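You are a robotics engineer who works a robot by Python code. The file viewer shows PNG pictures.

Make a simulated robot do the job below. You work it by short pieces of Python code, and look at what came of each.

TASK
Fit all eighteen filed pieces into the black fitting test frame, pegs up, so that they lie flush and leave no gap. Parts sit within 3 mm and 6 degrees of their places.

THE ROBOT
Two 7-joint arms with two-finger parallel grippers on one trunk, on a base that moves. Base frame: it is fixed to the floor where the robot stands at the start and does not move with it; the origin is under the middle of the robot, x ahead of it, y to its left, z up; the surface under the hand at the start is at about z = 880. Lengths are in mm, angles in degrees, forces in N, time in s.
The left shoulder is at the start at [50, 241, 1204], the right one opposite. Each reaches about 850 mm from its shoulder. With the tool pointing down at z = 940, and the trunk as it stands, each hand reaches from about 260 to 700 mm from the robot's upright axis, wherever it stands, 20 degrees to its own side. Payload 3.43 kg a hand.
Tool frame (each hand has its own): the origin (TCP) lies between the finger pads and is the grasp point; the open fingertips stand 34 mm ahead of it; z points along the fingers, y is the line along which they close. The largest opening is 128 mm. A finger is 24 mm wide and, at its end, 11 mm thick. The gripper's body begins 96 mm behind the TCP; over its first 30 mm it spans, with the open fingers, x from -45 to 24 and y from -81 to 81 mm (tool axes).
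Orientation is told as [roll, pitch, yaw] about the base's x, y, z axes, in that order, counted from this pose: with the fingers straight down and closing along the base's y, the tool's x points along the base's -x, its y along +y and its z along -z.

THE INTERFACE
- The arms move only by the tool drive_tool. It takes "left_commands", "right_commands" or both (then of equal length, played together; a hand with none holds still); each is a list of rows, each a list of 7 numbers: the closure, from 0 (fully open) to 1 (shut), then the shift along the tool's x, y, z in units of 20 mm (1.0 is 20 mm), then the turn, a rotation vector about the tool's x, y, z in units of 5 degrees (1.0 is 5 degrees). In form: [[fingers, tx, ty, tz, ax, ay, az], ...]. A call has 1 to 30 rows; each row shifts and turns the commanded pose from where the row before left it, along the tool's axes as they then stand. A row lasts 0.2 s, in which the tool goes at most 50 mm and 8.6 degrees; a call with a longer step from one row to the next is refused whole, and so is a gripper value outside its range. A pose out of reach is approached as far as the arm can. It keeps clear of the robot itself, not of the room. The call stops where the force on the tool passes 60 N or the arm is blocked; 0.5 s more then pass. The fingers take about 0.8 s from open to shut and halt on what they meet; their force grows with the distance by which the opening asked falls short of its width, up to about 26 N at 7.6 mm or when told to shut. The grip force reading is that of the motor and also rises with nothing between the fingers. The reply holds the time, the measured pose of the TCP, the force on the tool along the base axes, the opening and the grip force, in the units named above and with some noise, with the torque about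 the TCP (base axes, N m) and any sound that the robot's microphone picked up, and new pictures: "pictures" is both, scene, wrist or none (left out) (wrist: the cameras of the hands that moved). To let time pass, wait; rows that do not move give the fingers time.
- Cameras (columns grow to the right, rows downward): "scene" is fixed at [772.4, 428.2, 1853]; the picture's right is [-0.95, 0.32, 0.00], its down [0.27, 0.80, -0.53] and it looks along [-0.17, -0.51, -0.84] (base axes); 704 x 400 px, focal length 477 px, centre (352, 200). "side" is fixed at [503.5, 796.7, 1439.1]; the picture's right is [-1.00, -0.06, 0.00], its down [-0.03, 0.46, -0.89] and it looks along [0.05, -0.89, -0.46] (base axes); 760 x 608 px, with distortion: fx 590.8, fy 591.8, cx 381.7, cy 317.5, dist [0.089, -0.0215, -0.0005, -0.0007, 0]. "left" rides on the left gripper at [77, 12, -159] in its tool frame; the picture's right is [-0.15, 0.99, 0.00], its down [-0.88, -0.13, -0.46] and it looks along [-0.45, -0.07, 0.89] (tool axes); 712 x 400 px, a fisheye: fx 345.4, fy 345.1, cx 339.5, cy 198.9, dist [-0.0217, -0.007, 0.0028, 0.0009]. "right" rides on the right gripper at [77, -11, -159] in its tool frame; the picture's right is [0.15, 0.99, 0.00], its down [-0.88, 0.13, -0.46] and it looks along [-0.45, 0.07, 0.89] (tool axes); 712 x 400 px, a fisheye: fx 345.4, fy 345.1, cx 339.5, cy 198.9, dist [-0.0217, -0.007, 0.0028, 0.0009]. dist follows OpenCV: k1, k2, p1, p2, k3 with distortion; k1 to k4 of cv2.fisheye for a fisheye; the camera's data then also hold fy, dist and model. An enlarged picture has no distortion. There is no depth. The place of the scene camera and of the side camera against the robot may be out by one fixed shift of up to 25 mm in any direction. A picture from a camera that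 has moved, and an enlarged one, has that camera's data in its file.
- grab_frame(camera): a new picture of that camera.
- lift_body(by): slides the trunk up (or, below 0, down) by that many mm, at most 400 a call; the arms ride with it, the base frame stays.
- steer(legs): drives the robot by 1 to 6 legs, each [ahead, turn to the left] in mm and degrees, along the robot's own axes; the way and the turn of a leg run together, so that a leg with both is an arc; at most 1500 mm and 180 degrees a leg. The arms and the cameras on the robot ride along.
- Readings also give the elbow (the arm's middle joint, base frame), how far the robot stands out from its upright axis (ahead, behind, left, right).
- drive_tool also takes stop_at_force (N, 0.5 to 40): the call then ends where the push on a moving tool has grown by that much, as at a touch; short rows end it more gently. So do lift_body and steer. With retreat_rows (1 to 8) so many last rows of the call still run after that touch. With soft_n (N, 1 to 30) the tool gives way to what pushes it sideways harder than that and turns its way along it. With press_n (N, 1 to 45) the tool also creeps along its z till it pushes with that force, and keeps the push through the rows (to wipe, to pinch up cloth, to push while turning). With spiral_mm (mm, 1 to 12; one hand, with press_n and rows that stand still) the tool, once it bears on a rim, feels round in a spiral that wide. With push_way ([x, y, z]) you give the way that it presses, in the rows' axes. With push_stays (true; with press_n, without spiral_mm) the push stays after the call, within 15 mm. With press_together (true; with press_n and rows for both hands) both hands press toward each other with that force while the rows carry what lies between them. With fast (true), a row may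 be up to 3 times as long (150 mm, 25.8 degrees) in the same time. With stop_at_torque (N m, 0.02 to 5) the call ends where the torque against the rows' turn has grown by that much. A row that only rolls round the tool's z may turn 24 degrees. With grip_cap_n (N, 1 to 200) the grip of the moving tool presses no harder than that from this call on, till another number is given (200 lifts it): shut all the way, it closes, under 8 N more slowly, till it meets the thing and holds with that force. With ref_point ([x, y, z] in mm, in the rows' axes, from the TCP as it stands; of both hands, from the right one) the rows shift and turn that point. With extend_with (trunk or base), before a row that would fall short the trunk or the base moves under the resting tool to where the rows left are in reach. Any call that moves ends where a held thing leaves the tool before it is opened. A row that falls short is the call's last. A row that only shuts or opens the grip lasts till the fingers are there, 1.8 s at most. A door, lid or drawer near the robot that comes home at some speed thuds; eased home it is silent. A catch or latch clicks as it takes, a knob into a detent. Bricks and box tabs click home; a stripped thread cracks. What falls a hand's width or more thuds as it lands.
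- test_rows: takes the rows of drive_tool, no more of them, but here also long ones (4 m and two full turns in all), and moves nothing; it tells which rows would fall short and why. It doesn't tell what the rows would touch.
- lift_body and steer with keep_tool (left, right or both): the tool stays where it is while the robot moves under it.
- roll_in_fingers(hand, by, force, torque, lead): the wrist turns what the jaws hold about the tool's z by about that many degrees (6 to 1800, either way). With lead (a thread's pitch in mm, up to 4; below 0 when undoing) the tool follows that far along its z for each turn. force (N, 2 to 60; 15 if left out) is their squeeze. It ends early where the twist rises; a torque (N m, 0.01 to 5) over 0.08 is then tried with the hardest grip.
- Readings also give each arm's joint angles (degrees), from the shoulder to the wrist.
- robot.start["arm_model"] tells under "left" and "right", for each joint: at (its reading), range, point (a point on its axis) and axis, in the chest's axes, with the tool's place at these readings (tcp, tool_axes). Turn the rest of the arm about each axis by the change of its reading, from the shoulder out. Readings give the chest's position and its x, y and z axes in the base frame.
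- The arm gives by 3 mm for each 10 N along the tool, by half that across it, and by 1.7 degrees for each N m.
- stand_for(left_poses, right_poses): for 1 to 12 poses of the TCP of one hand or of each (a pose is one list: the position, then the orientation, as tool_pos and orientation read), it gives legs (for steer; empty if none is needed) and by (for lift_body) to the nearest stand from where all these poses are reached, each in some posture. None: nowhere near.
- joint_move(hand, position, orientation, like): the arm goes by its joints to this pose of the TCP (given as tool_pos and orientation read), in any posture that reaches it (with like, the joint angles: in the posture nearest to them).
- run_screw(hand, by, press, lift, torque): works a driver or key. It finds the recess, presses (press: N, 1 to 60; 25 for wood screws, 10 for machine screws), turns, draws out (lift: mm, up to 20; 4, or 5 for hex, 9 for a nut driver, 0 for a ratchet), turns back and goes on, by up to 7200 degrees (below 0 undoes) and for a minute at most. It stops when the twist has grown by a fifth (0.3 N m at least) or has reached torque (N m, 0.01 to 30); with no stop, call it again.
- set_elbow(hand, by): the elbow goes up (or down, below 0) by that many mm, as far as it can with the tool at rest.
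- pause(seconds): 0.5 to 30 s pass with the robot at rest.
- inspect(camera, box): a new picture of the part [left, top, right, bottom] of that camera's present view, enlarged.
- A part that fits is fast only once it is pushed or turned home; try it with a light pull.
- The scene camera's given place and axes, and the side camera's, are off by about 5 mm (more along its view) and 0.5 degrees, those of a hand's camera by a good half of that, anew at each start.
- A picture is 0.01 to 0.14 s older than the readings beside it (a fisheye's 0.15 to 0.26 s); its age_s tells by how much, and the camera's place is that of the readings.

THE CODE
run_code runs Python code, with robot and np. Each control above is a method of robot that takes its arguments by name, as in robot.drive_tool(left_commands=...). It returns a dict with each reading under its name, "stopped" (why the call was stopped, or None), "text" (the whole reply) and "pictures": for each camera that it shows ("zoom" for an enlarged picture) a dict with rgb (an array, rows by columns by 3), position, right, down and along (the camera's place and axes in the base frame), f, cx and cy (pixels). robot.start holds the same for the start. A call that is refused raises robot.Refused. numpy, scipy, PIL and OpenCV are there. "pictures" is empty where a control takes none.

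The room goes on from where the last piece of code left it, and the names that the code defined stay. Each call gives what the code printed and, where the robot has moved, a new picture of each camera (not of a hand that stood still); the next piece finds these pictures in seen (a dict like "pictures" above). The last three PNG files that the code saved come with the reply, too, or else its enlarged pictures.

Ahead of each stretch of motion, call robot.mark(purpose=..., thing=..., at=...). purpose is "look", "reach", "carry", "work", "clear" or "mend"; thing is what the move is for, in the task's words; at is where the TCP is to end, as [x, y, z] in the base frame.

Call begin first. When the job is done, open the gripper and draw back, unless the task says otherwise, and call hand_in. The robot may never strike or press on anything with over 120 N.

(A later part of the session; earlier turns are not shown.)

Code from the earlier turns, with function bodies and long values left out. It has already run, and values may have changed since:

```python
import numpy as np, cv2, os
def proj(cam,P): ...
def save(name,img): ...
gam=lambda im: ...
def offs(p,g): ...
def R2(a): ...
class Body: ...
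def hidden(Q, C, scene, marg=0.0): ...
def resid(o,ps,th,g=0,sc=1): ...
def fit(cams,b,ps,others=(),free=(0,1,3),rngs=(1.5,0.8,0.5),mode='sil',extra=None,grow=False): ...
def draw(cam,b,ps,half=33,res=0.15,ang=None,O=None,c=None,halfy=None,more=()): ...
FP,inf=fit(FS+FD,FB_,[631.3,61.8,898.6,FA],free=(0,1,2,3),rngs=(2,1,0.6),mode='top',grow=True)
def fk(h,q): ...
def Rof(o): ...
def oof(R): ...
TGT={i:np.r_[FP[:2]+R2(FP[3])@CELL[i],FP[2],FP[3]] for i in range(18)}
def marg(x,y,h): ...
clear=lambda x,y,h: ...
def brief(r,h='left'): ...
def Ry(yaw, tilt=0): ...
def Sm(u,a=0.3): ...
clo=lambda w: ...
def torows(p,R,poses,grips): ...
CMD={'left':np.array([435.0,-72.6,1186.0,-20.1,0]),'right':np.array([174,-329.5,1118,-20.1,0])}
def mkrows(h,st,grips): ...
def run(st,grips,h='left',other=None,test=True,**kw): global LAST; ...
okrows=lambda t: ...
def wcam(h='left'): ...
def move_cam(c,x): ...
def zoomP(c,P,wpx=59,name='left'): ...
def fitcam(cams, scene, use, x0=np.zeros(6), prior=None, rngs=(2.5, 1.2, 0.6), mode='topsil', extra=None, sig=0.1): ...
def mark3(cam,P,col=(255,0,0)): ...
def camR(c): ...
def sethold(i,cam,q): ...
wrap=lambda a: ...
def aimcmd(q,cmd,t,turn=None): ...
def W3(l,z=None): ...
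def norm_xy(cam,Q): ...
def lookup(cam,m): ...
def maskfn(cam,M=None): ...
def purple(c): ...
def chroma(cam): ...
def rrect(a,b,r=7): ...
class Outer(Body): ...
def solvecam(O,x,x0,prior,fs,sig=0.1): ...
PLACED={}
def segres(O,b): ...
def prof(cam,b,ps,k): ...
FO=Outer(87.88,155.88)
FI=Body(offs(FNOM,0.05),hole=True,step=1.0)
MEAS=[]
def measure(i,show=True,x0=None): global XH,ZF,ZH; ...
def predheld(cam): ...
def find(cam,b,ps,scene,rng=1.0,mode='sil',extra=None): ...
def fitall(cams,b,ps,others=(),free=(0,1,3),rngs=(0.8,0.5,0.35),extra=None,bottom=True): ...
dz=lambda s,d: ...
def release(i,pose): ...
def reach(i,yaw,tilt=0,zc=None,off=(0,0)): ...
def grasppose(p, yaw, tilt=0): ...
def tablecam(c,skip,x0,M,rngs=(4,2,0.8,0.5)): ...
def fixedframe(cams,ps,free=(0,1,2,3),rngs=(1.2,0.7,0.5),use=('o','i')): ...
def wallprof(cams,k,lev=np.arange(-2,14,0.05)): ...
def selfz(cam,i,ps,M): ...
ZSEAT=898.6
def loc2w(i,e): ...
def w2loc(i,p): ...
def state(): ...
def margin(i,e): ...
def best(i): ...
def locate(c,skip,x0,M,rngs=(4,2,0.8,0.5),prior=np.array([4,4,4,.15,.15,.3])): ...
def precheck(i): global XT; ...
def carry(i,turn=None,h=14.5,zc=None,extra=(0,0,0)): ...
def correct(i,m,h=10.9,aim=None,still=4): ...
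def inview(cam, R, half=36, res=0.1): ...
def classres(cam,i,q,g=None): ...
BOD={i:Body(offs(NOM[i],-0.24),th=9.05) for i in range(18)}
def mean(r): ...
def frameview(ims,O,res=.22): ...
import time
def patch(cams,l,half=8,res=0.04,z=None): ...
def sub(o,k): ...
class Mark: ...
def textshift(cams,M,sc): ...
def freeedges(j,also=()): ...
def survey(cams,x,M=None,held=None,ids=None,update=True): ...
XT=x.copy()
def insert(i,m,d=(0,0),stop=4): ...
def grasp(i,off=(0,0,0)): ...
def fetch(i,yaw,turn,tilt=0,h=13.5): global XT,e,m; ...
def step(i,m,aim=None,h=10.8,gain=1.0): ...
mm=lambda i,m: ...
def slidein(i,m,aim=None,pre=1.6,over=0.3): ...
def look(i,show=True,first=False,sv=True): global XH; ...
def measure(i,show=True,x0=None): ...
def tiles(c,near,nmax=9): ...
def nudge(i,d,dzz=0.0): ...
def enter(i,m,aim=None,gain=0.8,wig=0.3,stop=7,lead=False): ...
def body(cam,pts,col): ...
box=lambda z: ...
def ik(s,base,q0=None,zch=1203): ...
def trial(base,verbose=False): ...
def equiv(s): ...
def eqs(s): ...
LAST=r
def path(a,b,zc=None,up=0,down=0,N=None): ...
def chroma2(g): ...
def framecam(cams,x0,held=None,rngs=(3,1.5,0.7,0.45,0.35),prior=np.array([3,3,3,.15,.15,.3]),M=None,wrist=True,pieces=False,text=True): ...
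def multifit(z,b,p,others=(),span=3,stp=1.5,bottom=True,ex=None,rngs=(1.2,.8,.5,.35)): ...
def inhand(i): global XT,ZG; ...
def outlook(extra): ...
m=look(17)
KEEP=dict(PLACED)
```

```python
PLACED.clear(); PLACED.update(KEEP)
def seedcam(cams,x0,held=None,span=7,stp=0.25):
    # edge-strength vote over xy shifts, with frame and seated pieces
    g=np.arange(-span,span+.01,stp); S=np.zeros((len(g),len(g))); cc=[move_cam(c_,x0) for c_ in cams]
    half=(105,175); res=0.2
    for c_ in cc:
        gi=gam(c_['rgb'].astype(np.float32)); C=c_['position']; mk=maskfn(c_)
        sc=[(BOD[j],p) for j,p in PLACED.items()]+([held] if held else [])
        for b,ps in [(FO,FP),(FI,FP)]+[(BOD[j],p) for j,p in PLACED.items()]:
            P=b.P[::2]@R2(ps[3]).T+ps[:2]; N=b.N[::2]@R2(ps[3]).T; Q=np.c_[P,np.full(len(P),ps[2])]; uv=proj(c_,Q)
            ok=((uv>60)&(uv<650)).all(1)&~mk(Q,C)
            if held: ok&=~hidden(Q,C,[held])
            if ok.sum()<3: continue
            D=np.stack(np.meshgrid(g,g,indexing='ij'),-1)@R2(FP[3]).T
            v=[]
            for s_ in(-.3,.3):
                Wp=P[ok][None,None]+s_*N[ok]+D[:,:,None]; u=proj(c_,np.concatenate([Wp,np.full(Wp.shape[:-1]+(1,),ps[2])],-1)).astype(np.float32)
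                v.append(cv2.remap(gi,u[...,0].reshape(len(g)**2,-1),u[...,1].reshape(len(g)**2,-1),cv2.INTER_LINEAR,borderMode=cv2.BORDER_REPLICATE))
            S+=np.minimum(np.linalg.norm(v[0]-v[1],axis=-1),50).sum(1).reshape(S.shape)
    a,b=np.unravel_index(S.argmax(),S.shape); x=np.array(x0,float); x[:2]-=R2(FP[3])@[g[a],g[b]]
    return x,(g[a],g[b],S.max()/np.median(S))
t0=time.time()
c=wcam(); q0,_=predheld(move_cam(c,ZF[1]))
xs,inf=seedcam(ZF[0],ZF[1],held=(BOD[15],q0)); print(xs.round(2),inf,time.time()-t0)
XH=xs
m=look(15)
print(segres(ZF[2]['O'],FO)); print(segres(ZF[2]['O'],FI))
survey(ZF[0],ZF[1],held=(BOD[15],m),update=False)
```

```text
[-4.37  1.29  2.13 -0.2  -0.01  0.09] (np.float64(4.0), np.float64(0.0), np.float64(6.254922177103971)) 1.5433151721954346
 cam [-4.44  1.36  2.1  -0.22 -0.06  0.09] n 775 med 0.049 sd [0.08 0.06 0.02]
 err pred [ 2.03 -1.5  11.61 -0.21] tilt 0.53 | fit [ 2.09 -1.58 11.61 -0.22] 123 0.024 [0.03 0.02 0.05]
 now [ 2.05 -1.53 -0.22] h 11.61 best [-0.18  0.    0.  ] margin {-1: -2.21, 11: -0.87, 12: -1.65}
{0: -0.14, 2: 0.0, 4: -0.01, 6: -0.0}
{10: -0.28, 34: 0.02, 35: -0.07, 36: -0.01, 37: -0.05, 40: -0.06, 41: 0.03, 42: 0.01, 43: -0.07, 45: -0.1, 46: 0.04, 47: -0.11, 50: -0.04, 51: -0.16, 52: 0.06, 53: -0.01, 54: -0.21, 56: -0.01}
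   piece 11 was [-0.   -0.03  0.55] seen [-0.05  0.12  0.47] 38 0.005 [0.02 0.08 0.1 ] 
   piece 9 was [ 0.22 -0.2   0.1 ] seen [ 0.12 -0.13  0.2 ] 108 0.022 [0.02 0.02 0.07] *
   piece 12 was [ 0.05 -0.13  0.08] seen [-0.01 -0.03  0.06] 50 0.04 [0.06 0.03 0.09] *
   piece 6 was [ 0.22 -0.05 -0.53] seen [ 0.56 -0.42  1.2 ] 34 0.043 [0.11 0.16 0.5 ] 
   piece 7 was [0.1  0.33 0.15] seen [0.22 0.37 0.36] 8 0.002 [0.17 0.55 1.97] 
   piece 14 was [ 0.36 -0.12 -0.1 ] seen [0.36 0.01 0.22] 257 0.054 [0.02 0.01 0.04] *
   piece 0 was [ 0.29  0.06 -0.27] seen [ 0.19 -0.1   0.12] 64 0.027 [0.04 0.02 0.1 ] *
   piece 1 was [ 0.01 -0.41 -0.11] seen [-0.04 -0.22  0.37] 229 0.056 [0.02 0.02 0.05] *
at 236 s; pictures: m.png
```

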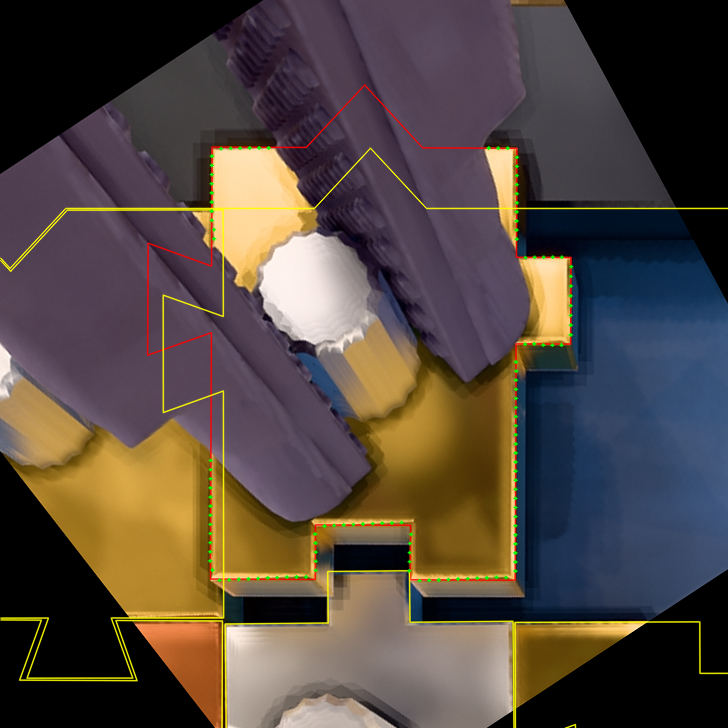

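```python
def _measure(i,show=True,x0=None):
    global XH,ZH,ZF
    c=wcam(); q0,_=predheld(c); zp=zoomP(c,q0[:3]+R2(CMD['left'][3])@[-3,0]@np.eye(2,3),60); zf=tiles(c,q0)+[zp]
    x=np.array(XH if x0 is None else x0); q0,_=predheld(move_cam(c,x))
    x,si=seedcam(zf,x,held=(BOD[i],q0)); q0,_=predheld(move_cam(c,x))
    x,inf=framecam(zf,x,held=(BOD[i],q0),rngs=(2,1.2,.7,.45,.35)); XH=x; ZF=(zf,x,inf)
    z=move_cam(zp,x); qp,tl=predheld(z); ZH=z
    oth=[(FI,FP)]+[(BOD[j],p) for j,p in PLACED.items() if np.linalg.norm(p[:2]-qp[:2])<75]
    q,i2=fitall([z],BOD[i],qp,oth,extra=maskfn,bottom=False)
    t=TGT[i]; e=lambda p:np.r_[R2(-FP[3])@(p[:2]-t[:2]),p[2]-t[2],wrap(p[3]-t[3])].round(2)
    print(' seed',np.round(si,2),'cam',x.round(2),'n',inf['n'],'med',round(inf['med'],3),'sd',inf['sd'][:3].round(2)); print(' err pred',e(qp),'tilt',round(tl,2),'| fit',e(q),i2['n'],round(i2['med'],3),i2['sd'].round(2))
    MEAS.append((i,CMD['left'].copy(),qp,q,x,c['position'].copy(),LAST['left_tool_pos']))
    if show: save('m.png',draw(z,BOD[i],q,40,0.11,O=i2['O'],ang=FP[3],more=oth))
    return qp,q
def look(i,show=True,first=False,sv=True):
    global XH
    if first: XH=XT.copy()
    qp,q=measure(i,show); df=np.abs(q-qp)[[0,1,3]].max()
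    m=qp.copy() if qp[2]-ZSEAT<6 else (0.6*qp+0.4*q if df<0.4 else q)
    if df>=0.4: print(' (fit and hold differ by %.2f)'%df)
    if first and sv:
        near=[j for j in PLACED if np.linalg.norm(PLACED[j][:2]-m[:2])<75]; c=wcam()
        ex=[zoomP(c,PLACED[j][:3],50) for j in near if 20<proj(c,PLACED[j][:3])[1]<250]
        survey(ZF[0]+ex,ZF[1],held=(BOD[i],m),update=False)
    e=w2loc(i,m); print(' now',e.round(2),'h',round(m[2]-ZSEAT,2),'best',best(i).round(2),'margin',margin(i,e)); return m
PLACED[12]=loc2w(12,(0.0,-0.1,0.07)); PLACED[11]=loc2w(11,(-0.02,0.04,0.5))
m=step(15,m,aim=(-0.18,0.03,0),h=10.9)
```

```text
cmd [688.71 127.52 946.22  31.52   0.  ]
t 237.7 stop None pos [687.7, 127.1, 944.1] ori [-0.1, 0.0, 31.4] F [-0.1, -0.2, -1.5] T [0.01, -0.02, 0.0] open 12.2 26.6 q [108.9, 115.6, -105.3, 107.9, 83.0, -94.1, 78.3] chest [75.6, -28.7, 1204.2]
 seed [-1.    0.25  6.  ] cam [-3.82  0.72  2.69 -0.21 -0.11 -0.08] n 613 med 0.039 sd [0.08 0.08 0.02]
 err pred [-0.3  -1.23 11.66 -0.26] tilt 0.54 | fit [-0.26 -1.29 11.66 -0.29] 123 0.024 [0.03 0.02 0.05]
 now [-0.29 -1.26 -0.27] h 11.66 best [-0.2   0.02 -0.03] margin {-1: -0.43, 11: -0.62, 12: 0.18}
 asked [-2.23  1.56  0.22] got [-2.34  0.28 -0.05]
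at 238 s; pictures: scene, side, m.png
```

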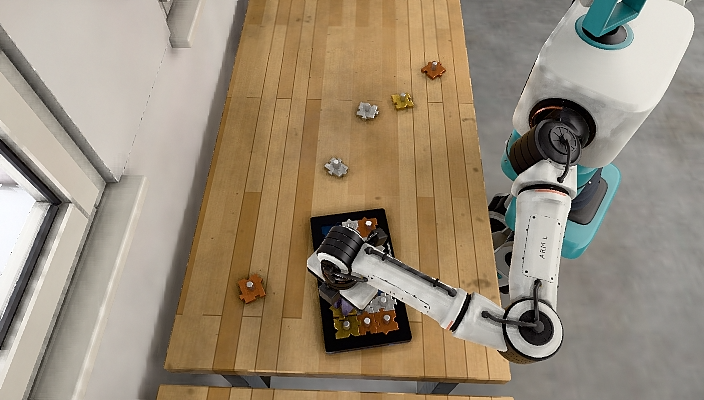

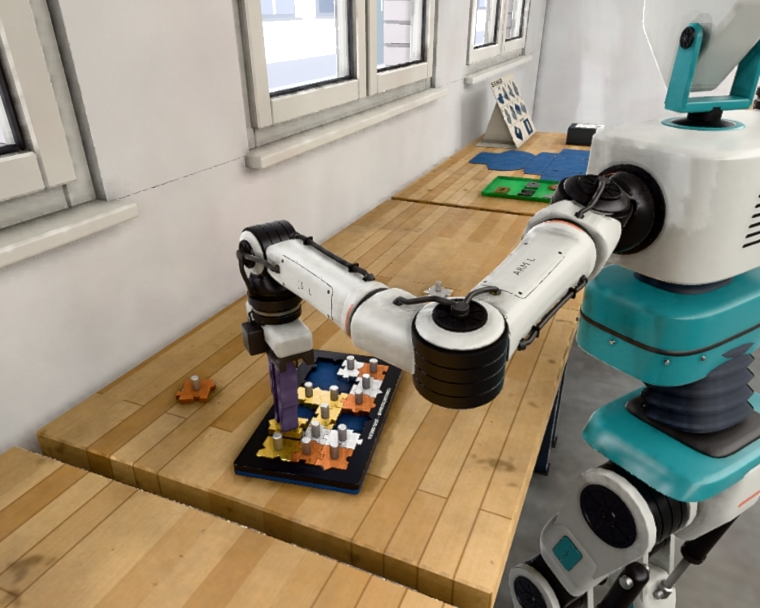

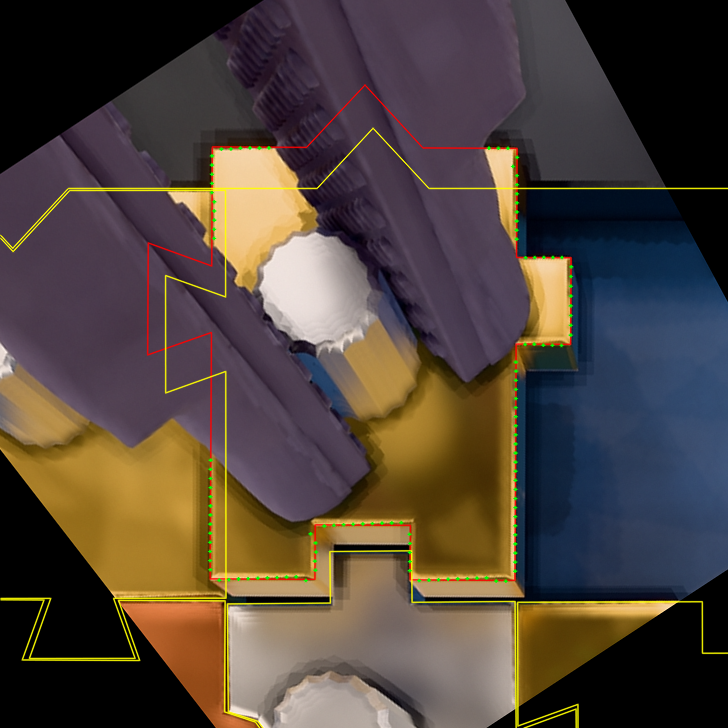

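```python
m=step(15,m,aim=(-0.2,0.0,-0.05),h=10.9)
```

```text
cmd [689.01 128.77 945.46  31.73   0.  ]
t 239.4 stop None pos [687.9, 129.8, 942.9] ori [0.0, 0.0, 31.9] F [-0.1, -0.8, -2.4] T [0.01, -0.01, 0.0] open 12.2 26.2 q [108.8, 115.8, -105.3, 107.7, 82.9, -94.0, 78.4] chest [75.6, -28.7, 1204.2]
 seed [-0.75 -0.75  5.32] cam [-3.34  0.66  4.14 -0.15 -0.05 -0.07] n 611 med 0.042 sd [0.09 0.07 0.02]
 err pred [-0.25  0.77 10.82  0.22] tilt 0.54 | fit [-0.21  0.69 10.82  0.2 ] 123 0.023 [0.03 0.02 0.05]
 now [-0.23  0.73  0.22] h 10.82 best [-0.2   0.02 -0.03] margin {-1: -0.06, 11: 0.35, 12: -0.1}
 asked [0.09 1.26 0.22] got [0.05 1.99 0.48]
at 239 s; pictures: scene, side, m.png
```

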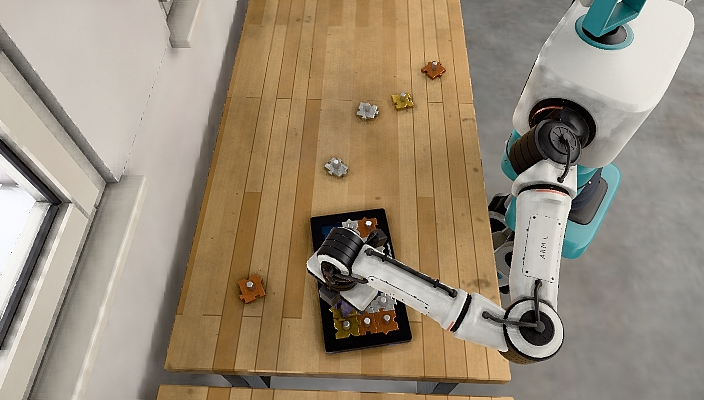

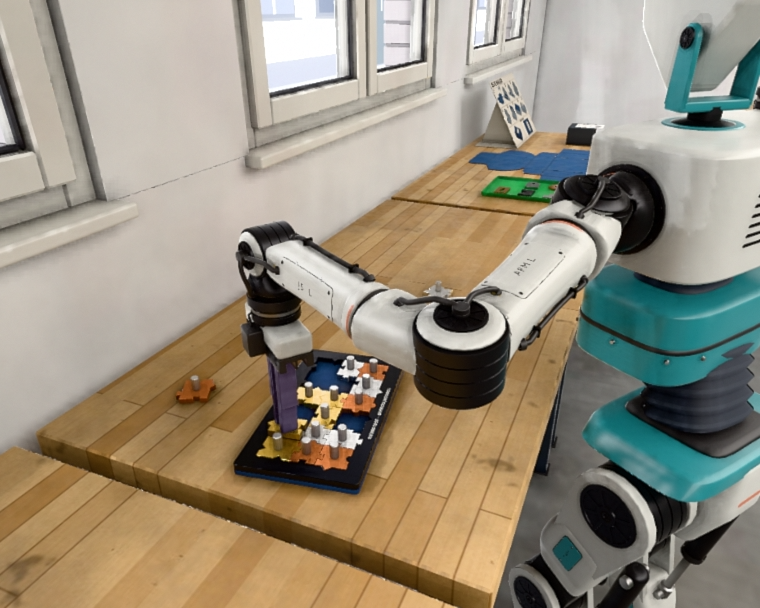

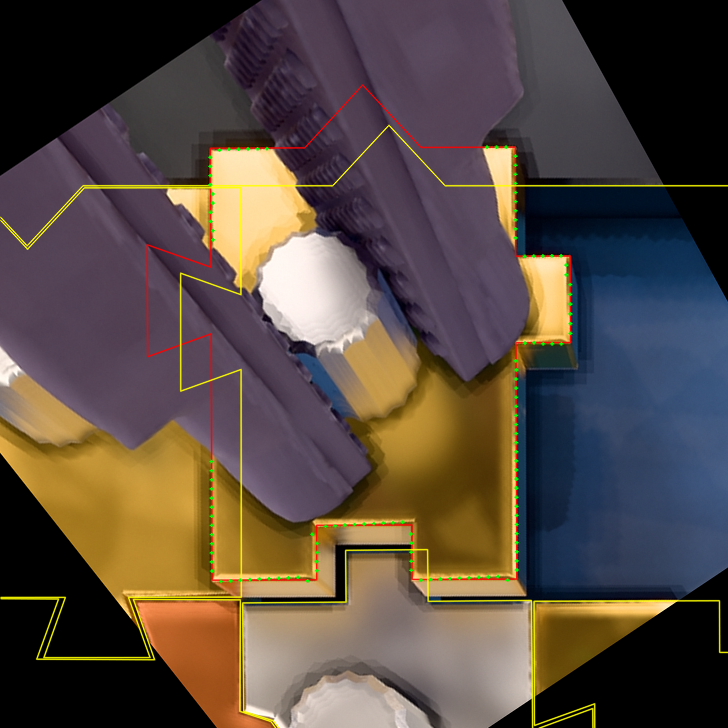

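```python
m=enter(15,m,aim=(-0.2,0.0,0.05),gain=0.85,wig=0.25)
```

```text
cmd [688.92 128.15 934.29  31.57   0.  ]
t 242.4 stop None pos [687.0, 127.7, 931.7] ori [0.0, 0.0, 31.9] F [-0.2, 0.1, 0.5] T [0.08, 0.0, -0.02] open 12.2 26.2 q [108.1, 115.6, -106.9, 107.6, 82.5, -91.8, 78.6] chest [75.5, -28.7, 1204.2]
left_mean force: [0.2, 0.04, -0.35]
 seed [ 0.75 -1.25  5.62] cam [-4.15  2.15  2.98 -0.17 -0.2   0.05] n 588 med 0.041 sd [0.08 0.07 0.02]
 err pred [-0.09 -0.4   0.06  0.2 ] tilt 0.51 | fit [-0.14 -0.47  0.06  0.2 ] 122 0.026 [0.02 0.01 0.05]
 now [-0.09 -0.4   0.2 ] h 0.06 best [-0.2   0.02 -0.03] margin {-1: 0.21, 11: 0.09, 12: 0.52}
at 242 s; pictures: scene, left, side, m.png
```

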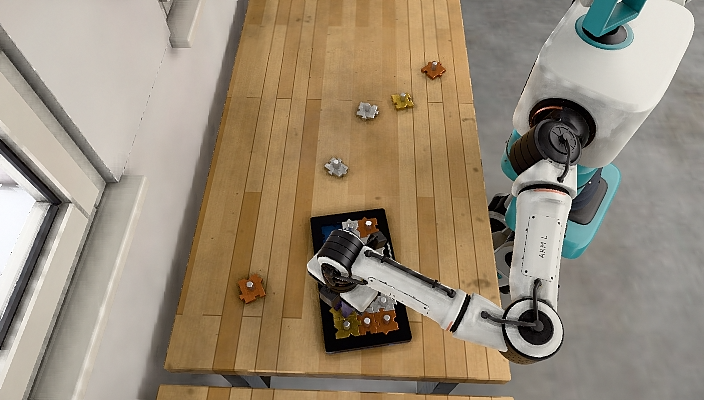

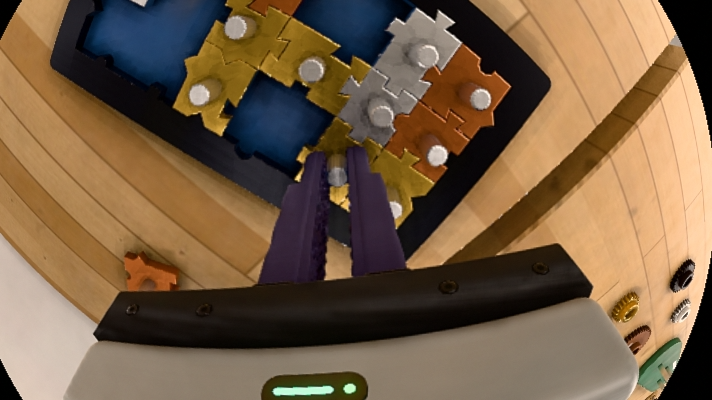

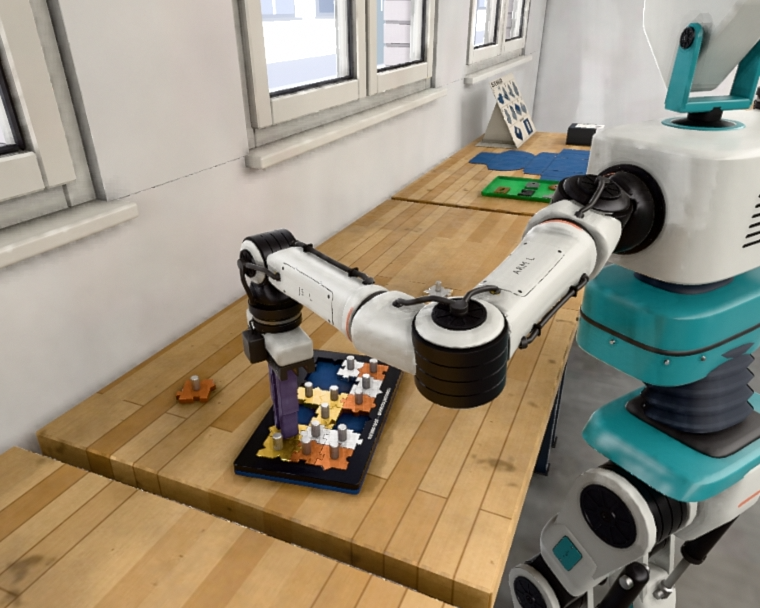

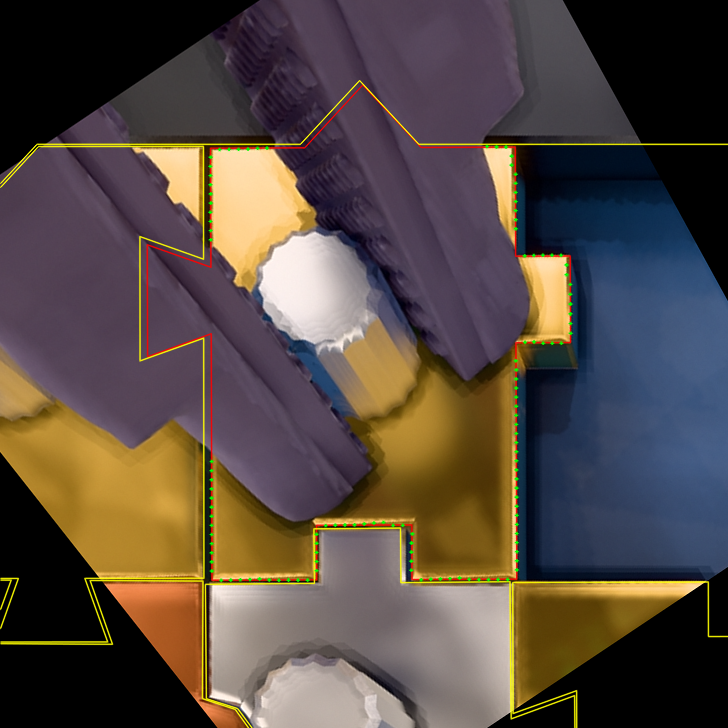

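```python
survey(ZF[0],ZF[1],held=(BOD[15],m),update=False)
for e_ in((-0.1,-0.43,0.2),(-0.1,0.1,0.2)): print(e_,{k:(v[0],[float(u) for u in v[1]]) for k,v in outlook({15:loc2w(15,e_)}).items()})
```

```text
piece 11 was [-0.02  0.04  0.5 ] seen [ 0.34 -0.38  0.14] 40 0.026 [0.03 0.06 0.15] 
   piece 9 was [ 0.22 -0.2   0.1 ] seen [ 0.11 -0.09  0.16] 71 0.024 [0.02 0.03 0.09] *
   piece 12 was [ 0.   -0.1   0.07] seen [-0.1  -0.05 -0.11] 68 0.022 [0.04 0.02 0.06] *
   piece 14 was [ 0.36 -0.12 -0.1 ] seen [ 0.37 -0.    0.17] 246 0.049 [0.02 0.01 0.04] *
   piece 0 was [ 0.29  0.06 -0.27] seen [ 0.22 -0.08  0.17] 60 0.027 [0.04 0.02 0.09] *
   piece 1 was [ 0.01 -0.41 -0.11] seen [-0.03 -0.17  0.33] 217 0.062 [0.02 0.02 0.06] *
(-0.1, -0.43, 0.2) {2: (0.34, [-0.1, -0.06]), 4: (0.39, [-0.09, -0.02]), 5: (0.35, [-0.09, 0.13]), 10: (0.48, [0.17, 0.1]), 16: (0.49, [0.32, 0.06])}
(-0.1, 0.1, 0.2) {2: (0.33, [-0.09, -0.01]), 4: (0.39, [-0.09, -0.02]), 5: (0.35, [-0.09, 0.13]), 10: (0.48, [0.17, 0.1]), 16: (0.49, [0.32, 0.06])}
at 242 s; pictures: none, as the robot has not moved
```

```python
r=release(15,loc2w(15,(-0.1,-0.43,0.2)))
PLACED[14]=loc2w(14,(0.36,-0.06,0.0))
fetch(16,5,-17.5)
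print(segres(ZF[2]['O'],FO)); print(segres(ZF[2]['O'],FI))
```

```text
cmd [688.92 128.15 966.29  31.57   0.  ]
t 244.3 stop None pos [687.3, 129.1, 966.0] ori [-0.2, -0.1, 31.6] F [0.2, -0.9, -0.6] T [-0.02, 0.0, -0.03] open 20.1 0.1 q [109.9, 115.6, -102.1, 108.2, 83.8, -98.1, 78.4] chest [75.6, -28.8, 1203.9]
cmd [856.17  15.   957.     5.     0.  ]
t 246.9 stop None pos [853.6, 13.8, 955.0] ori [-0.4, 0.0, 5.3] F [-0.1, 0.3, -0.1] T [-0.04, -0.02, -0.04] open 30.3 0.1 q [98.7, 74.8, -105.5, 56.0, 96.2, -85.2, 39.7] chest [75.4, -28.7, 1203.9]
 pre: score 93 n 119 med 0.029 shift [2.05 0.   0.   0.02] tcp-cmd [-5.41 -1.79  1.7 ]
cmd [861.58  16.79 925.7    5.     0.  ]
t 249.0 stop None pos [860.1, 16.3, 924.2] ori [-0.3, 0.1, 5.2] F [-0.1, -0.2, 0.0] T [0.04, 0.01, 0.02] open 12.4 25.3 q [93.5, 73.2, -105.5, 52.5, 98.6, -80.9, 37.5] chest [75.4, -28.8, 1204.0]
 cam [-3.51 -0.27  3.   -0.05  0.    0.  ] [] 0 n 0 med 0 sd [9. 9. 9.] score 156
 in hand [-0.38  0.23  1.18 -0.04] n 180 med 0.028 [0.04 0.02 0.11 0.04] | top only [-0.42  0.22  1.26 -0.08] 0.027 0.11
 used dz 1.12 tool coords [ 0.9  -0.04 37.28]
cmd [600.72  98.6  946.08 -12.09   0.  ]
t 252.1 stop None pos [599.5, 97.2, 944.6] ori [-0.3, 0.1, -12.2] F [0.0, -0.7, -2.8] T [-0.02, -0.04, 0.01] open 12.4 26.1 q [105.4, 122.1, -104.1, 128.3, 83.3, -94.2, 48.5] chest [75.6, -27.8, 1205.3]
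 seed [ 0.25 -2.    4.6 ] cam [-2.66  0.88  1.75 -0.07  0.14 -0.17] n 520 med 0.022 sd [0.07 0.22 0.07]
 err pred [ 0.9  -0.31 12.43 -0.1 ] tilt 0.13 | fit [ 0.82 -0.32 12.43 -0.05] 129 0.051 [0.02 0.03 0.07]
   piece 13 was [0.1  0.15 0.1 ] seen [ 0.03 -0.17 -0.1 ] 193 0.036 [0.01 0.03 0.04] *
   piece 9 was [ 0.22 -0.2   0.1 ] seen [0.14 0.04 0.16] 162 0.078 [0.02 0.03 0.08] *
   piece 8 was [ 0.17  0.28 -0.19] seen [-0.08  0.12 -0.1 ] 257 0.049 [0.02 0.02 0.06] *
   piece 12 was [ 0.   -0.1   0.07] seen [ 0.15 -0.34 -0.18] 48 0.035 [0.07 0.03 0.11] 
   piece 7 was [0.1  0.33 0.15] seen [-0.32 34.07  0.42] 8 0.015 [0.85 0.15 1.05] 
   piece 0 was [ 0.29  0.06 -0.27] seen [ 0.12 -0.31 -0.07] 82 0.054 [0.05 0.02 0.12] *
   piece 1 was [ 0.01 -0.41 -0.11] seen [-0.04 -0.4   0.33] 214 0.09 [0.03 0.02 0.06] *
   piece 3 was [ 0.57  0.25 -0.05] seen [ 0.64 -0.04  0.04] 112 0.069 [0.03 0.04 0.08] *
   piece 17 was [0.38 0.15 0.2 ] seen [ 0.5  -0.38  0.41] 50 0.014 [0.09 0.03 0.1 ] 
 now [ 0.87 -0.31 -0.08] h 12.43 best [0.32 0.07 0.27] margin {-1: 0.77, 3: 0.2, 7: -0.08, 9: 0.14}
{2: 0.0, 4: 0.0, 6: -0.0}
{33: -0.07, 34: 0.2, 36: -0.07}
at 252 s; pictures: scene, left, side, p.png, g.png, m.png
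```

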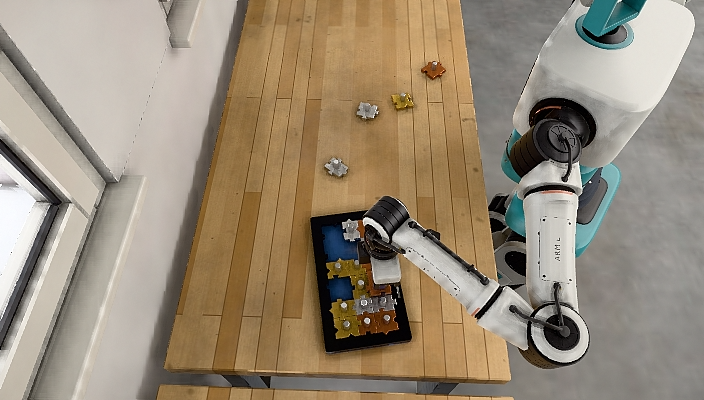

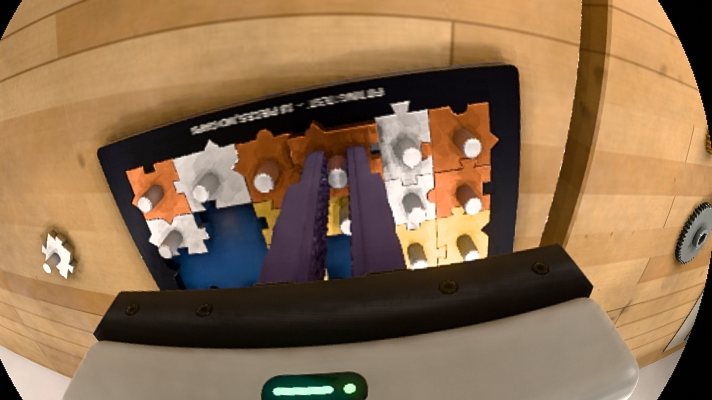

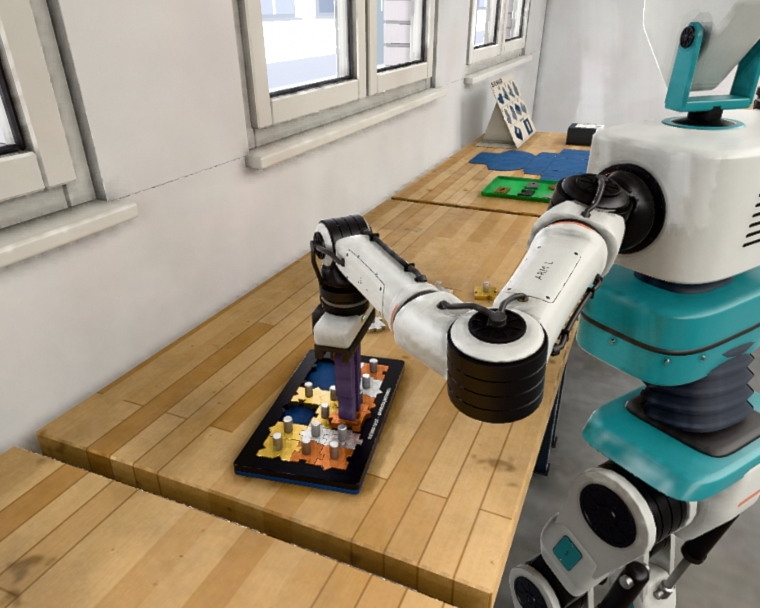

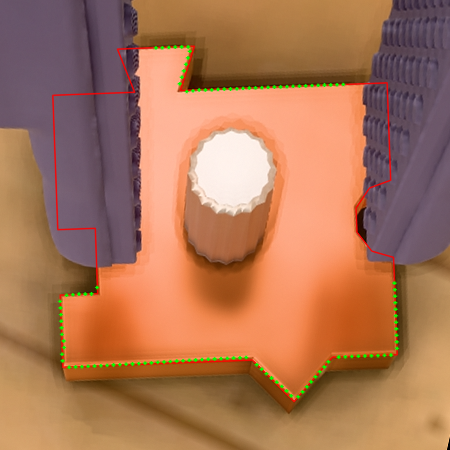

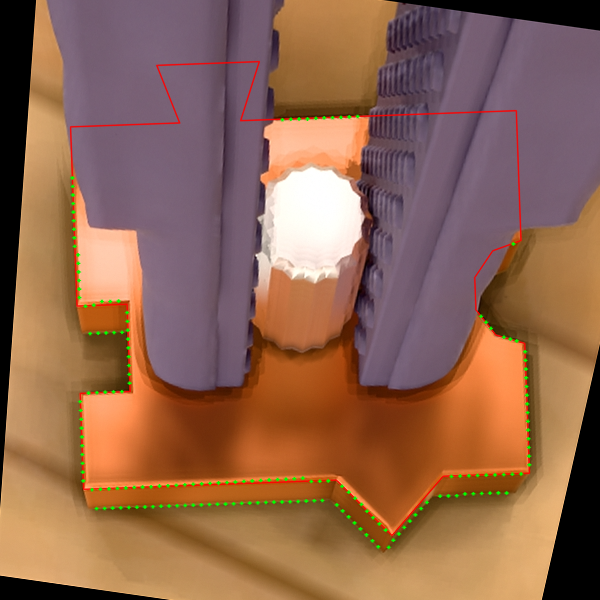

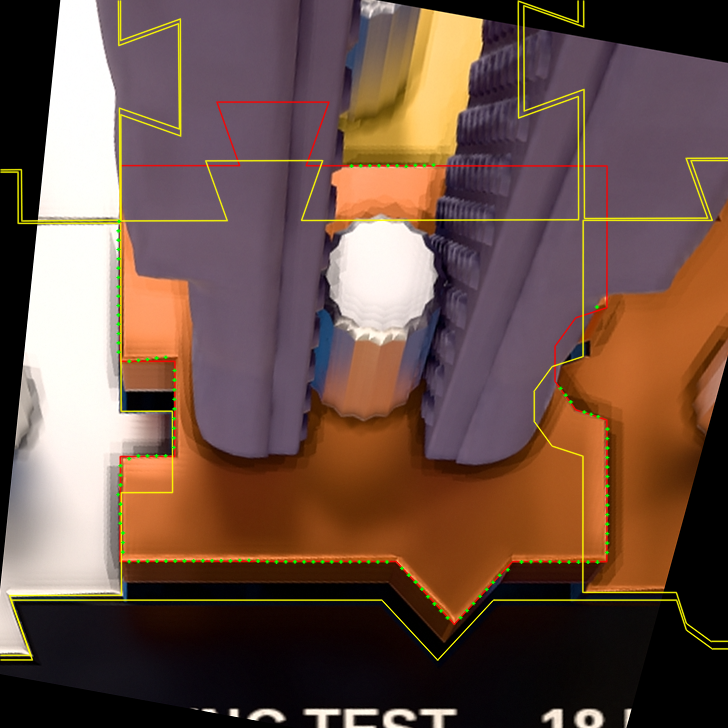

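```python
m=enter(16,m,aim=(0.28,-0.12,0.15),gain=1.0,lead=True,wig=0.2)
```

```text
cmd [600.17  98.89 933.31 -11.86   0.  ]
t 255.5 stop None pos [598.6, 98.8, 932.6] ori [-0.2, 0.0, -11.6] F [-1.4, -0.8, -0.7] T [0.04, -0.02, 0.03] open 12.4 26.2 q [104.5, 122.3, -106.1, 128.2, 81.8, -91.7, 49.0] chest [75.4, -27.9, 1205.3]
left_mean force: [-0.44, -0.07, 0.02]
 seed [ 0.   -1.5   6.69] cam [-1.51  1.62  3.1   0.01  0.28 -0.36] n 443 med 0.088 sd [0.11 0.25 0.08]
 err pred [ 0.73 -0.02  0.38  0.09] tilt 0.19 | fit [ 0.68 -0.06  0.38  0.03] 129 0.039 [0.02 0.02 0.06]
 now [ 0.73 -0.02  0.09] h 0.38 best [0.32 0.07 0.27] margin {-1: 0.85, 3: 0.47, 7: 0.15, 9: 0.37}
at 256 s; pictures: scene, left, side, m.png
```

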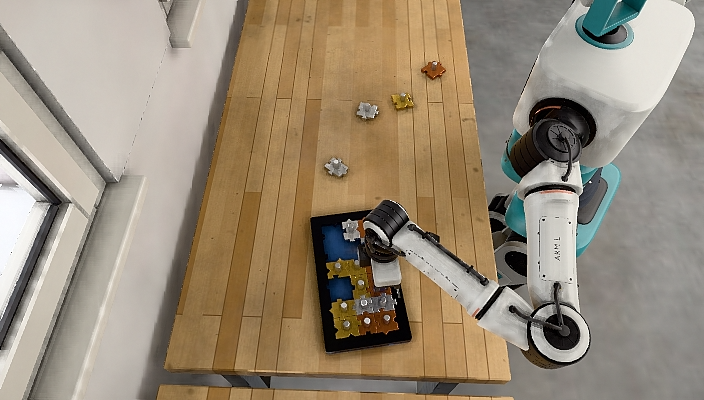

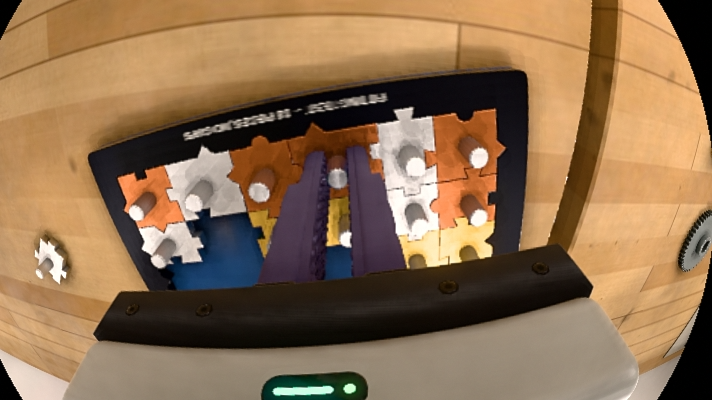

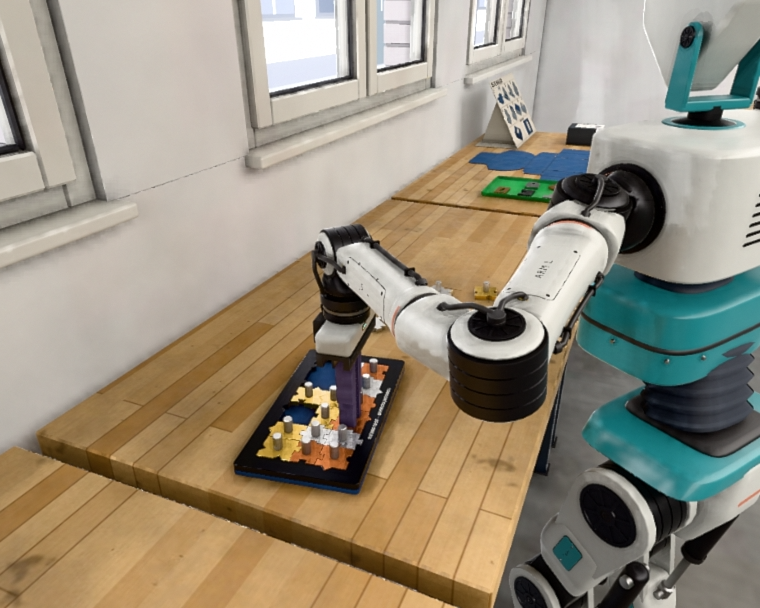

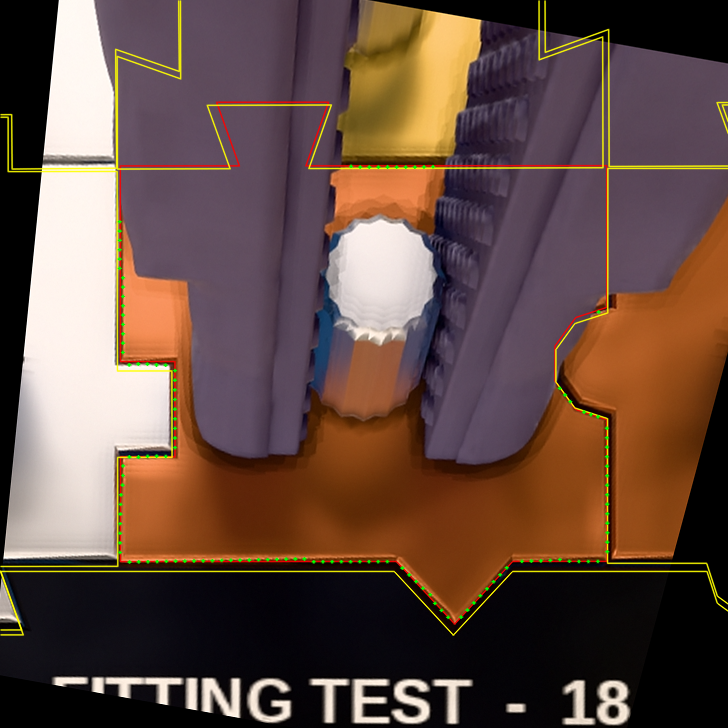

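```python
r=release(16,loc2w(16,(0.1,0.1,0.1)))
fetch(10,-10,-41.5)
print(segres(ZF[2]['O'],FO)); print(segres(ZF[2]['O'],FI))
```

```text
cmd [600.17  98.89 965.31 -11.86   0.  ]
t 257.2 stop None pos [597.4, 97.4, 962.6] ori [-0.2, -0.1, -11.6] F [-0.1, 0.0, 0.2] T [-0.01, 0.04, -0.02] open 20.4 0.1 q [105.1, 121.9, -99.2, 128.9, 86.3, -97.6, 49.4] chest [76.2, -28.5, 1201.5]
cmd [ 586.42 -230.4   957.    -10.      0.  ]
t 260.2 stop None pos [585.0, -229.9, 957.0] ori [-0.4, -0.3, -9.9] F [0.2, 0.4, -0.4] T [0.0, -0.02, -0.01] open 30.3 0.0 q [99.3, 56.0, -103.9, 101.9, 93.6, -82.6, 88.8] chest [76.1, -28.4, 1201.3]
 pre: score 123 n 138 med 0.034 shift [-1.02 -1.75  0.    0.04] tcp-cmd [-5.37 -0.17  2.  ]
cmd [ 591.79 -230.23  925.7   -10.      0.  ]
t 262.3 stop None pos [590.7, -229.4, 924.8] ori [-0.2, -0.3, -10.0] F [1.3, 1.4, 0.3] T [0.03, -0.01, -0.01] open 12.3 26.2 q [95.7, 55.7, -104.8, 100.4, 91.2, -79.3, 88.0] chest [76.1, -28.4, 1201.3]
 cam [-3.99  0.3   2.47 -0.02  0.03 -0.06] [5] 5 n 429 med 0.026 sd [0.09 0.09 0.02] score 219
 in hand [-0.31 -0.54  0.07 -0.02] n 228 med 0.018 [0.03 0.02 0.09 0.03] | top only [-0.37 -0.52  0.2  -0.03] 0.023 0.11
 used dz 0.06 tool coords [ 0.25 -0.47 37.71]
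cmd [623.97   2.05 947.14 -51.39   0.  ]
t 265.2 stop None pos [622.4, 2.6, 946.9] ori [-0.1, 0.1, -51.3] F [0.1, 0.3, -1.4] T [0.0, 0.0, 0.0] open 12.3 26.2 q [99.3, 100.5, -101.8, 121.9, 87.2, -88.8, 24.0] chest [75.9, -27.8, 1200.5]
 seed [-2.25 -0.25  5.69] cam [-2.5  -0.13  4.14 -0.01  0.04 -0.03] n 621 med 0.046 sd [0.09 0.07 0.03]
 err pred [ 0.56 -0.03 12.78  0.01] tilt 0.51 | fit [ 0.63 -0.06 12.78  0.03] 139 0.062 [0.03 0.02 0.06]
   piece 13 was [0.1  0.15 0.1 ] seen [ 0.24 -0.28  0.06] 267 0.043 [0.01 0.04 0.04] *
   piece 8 was [ 0.17  0.28 -0.19] seen [ 0.21  0.04 -0.03] 331 0.049 [0.02 0.01 0.03] *
   piece 12 was [ 0.   -0.1   0.07] seen [-0.04 -0.16 -0.13] 144 0.029 [0.02 0.02 0.06] *
   piece 6 was [ 0.22 -0.05 -0.53] seen [-0.07 -0.13  0.13] 53 0.03 [0.21 0.11 0.37] 
   piece 7 was [0.1  0.33 0.15] seen [ 0.18 -0.18  0.03] 39 0.016 [0.02 0.07 0.08] 
   piece 14 was [ 0.36 -0.06  0.  ] seen [ 0.42 -0.27  0.12] 364 0.041 [0.01 0.01 0.04] *
   piece 3 was [ 0.57  0.25 -0.05] seen [ 0.66 -0.26  0.51] 72 0.086 [0.03 0.07 0.13] 
   piece 17 was [0.38 0.15 0.2 ] seen [ 0.19 -0.26  1.22] 66 0.046 [0.05 0.02 0.11] *
   piece 15 was [-0.1  -0.43  0.2 ] seen [-0.22 -0.76 -0.09] 197 0.031 [0.02 0.01 0.04] *
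   piece 16 was [0.1 0.1 0.1] seen [-0.95  2.58  2.95] 2 0.0 [3.37 0.43 7.75] 
 now [ 0.59 -0.04  0.02] h 12.78 best [ 0.16  0.09 -0.02] margin {6: 0.63, 13: 0.42, 17: 0.65}
{0: -0.03, 2: -0.04, 4: 0.02, 6: -0.02}
{36: -0.05, 43: -0.12, 45: -0.13, 46: -0.26, 47: -0.13, 50: -0.06, 52: -0.12, 53: -0.03, 54: -0.06, 55: 0.03, 56: -0.01}
at 265 s; pictures: scene, left, side, p.png, g.png, m.png
```

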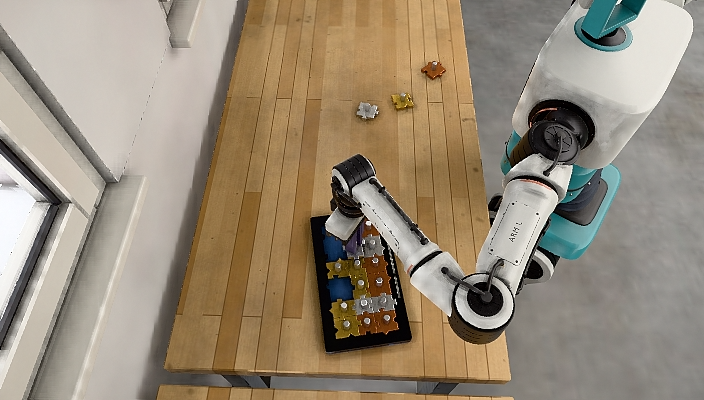

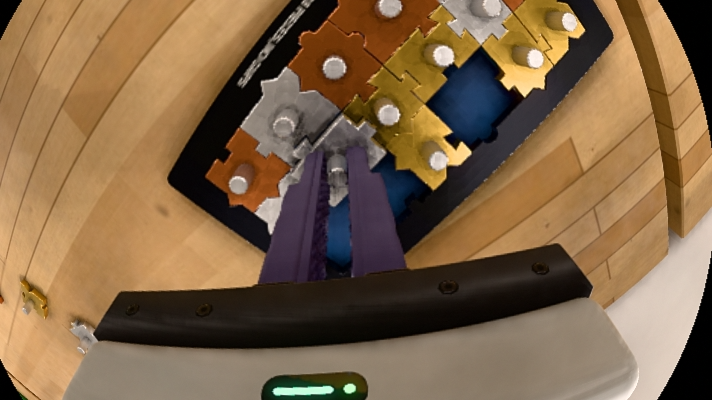

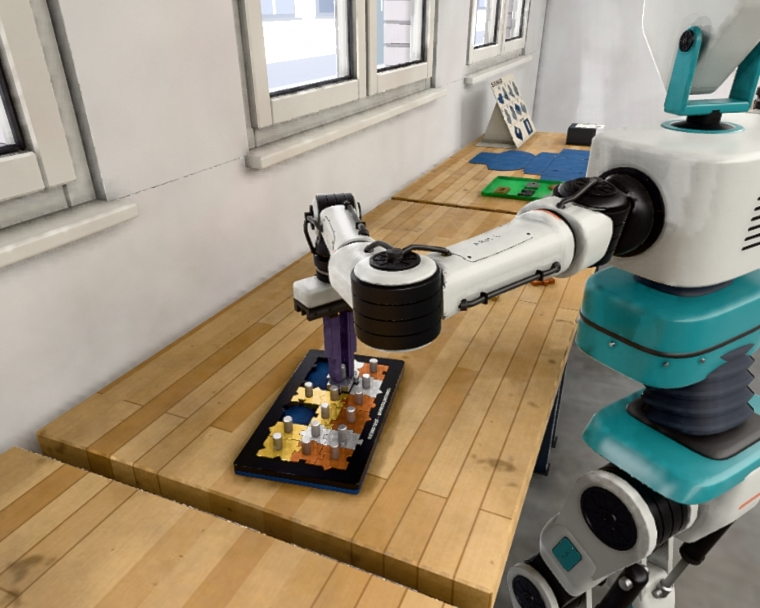

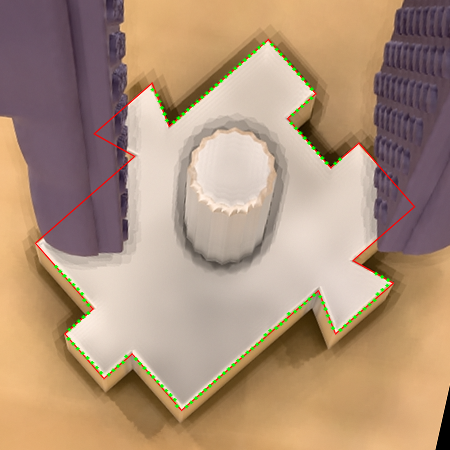

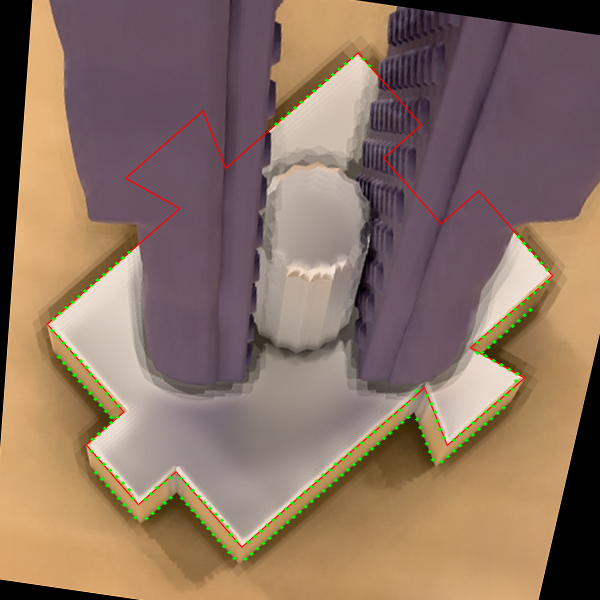

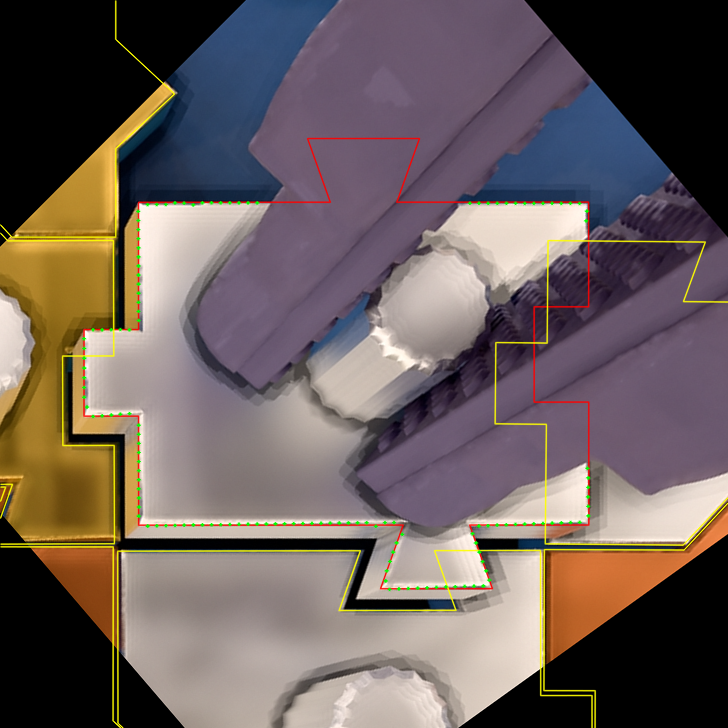

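```python
m=enter(10,m,aim=(0.1,-0.15,0.0),gain=1.0,lead=True,wig=0.12)
survey(ZF[0],ZF[1],held=(BOD[10],m),update=False)
```

```text
cmd [623.47   2.03 934.01 -51.41   0.  ]
t 268.6 stop None pos [622.6, 0.6, 932.5] ori [-0.1, 0.1, -51.3] F [0.0, 0.4, 0.1] T [-0.03, 0.01, 0.01] open 12.3 26.0 q [101.0, 100.5, -105.6, 121.7, 85.8, -87.0, 24.1] chest [75.9, -27.6, 1199.5]
left_mean force: [-0.16, 0.6, -0.16]
 seed [ 1.  -0.5  6.6] cam [-2.96 -0.15  3.27  0.    0.04 -0.09] n 508 med 0.029 sd [0.1  0.08 0.04]
 err pred [ 0.42 -0.68  0.18  0.01] tilt 0.39 | fit [ 0.39 -0.67  0.18 -0.05] 139 0.024 [0.01 0.02 0.04]
 now [ 0.42 -0.68  0.01] h 0.18 best [ 0.16  0.09 -0.02] margin {6: 0.0, 13: -0.12, 17: 0.77}
   piece 13 was [0.1  0.15 0.1 ] seen [ 0.28 -0.37 -0.1 ] 152 0.034 [0.02 0.04 0.05] *
   piece 8 was [ 0.17  0.28 -0.19] seen [ 0.18  0.08 -0.08] 203 0.045 [0.02 0.01 0.05] *
   piece 12 was [ 0.   -0.1   0.07] seen [-0.02 -0.22 -0.16] 57 0.026 [0.02 0.04 0.1 ] *
   piece 6 was [ 0.22 -0.05 -0.53] seen [ 0.08 -0.29 -0.01] 29 0.027 [0.06 0.04 0.12] 
   piece 7 was [0.1  0.33 0.15] seen [ 0.19 -0.17  0.03] 28 0.018 [0.03 0.07 0.16] 
   piece 14 was [ 0.36 -0.06  0.  ] seen [ 0.42 -0.29  0.09] 192 0.039 [0.02 0.02 0.06] *
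   piece 3 was [ 0.57  0.25 -0.05] seen [ 0.69 -0.23  0.49] 36 0.077 [0.05 0.1  0.18] 
   piece 17 was [0.38 0.15 0.2 ] seen [ 0.51 -0.45  0.09] 41 0.01 [0.05 0.02 0.1 ] *
   piece 15 was [-0.1  -0.43  0.2 ] seen [-0.21 -0.77 -0.13] 161 0.027 [0.02 0.01 0.05] *
at 269 s; pictures: scene, left, side, m.png
```

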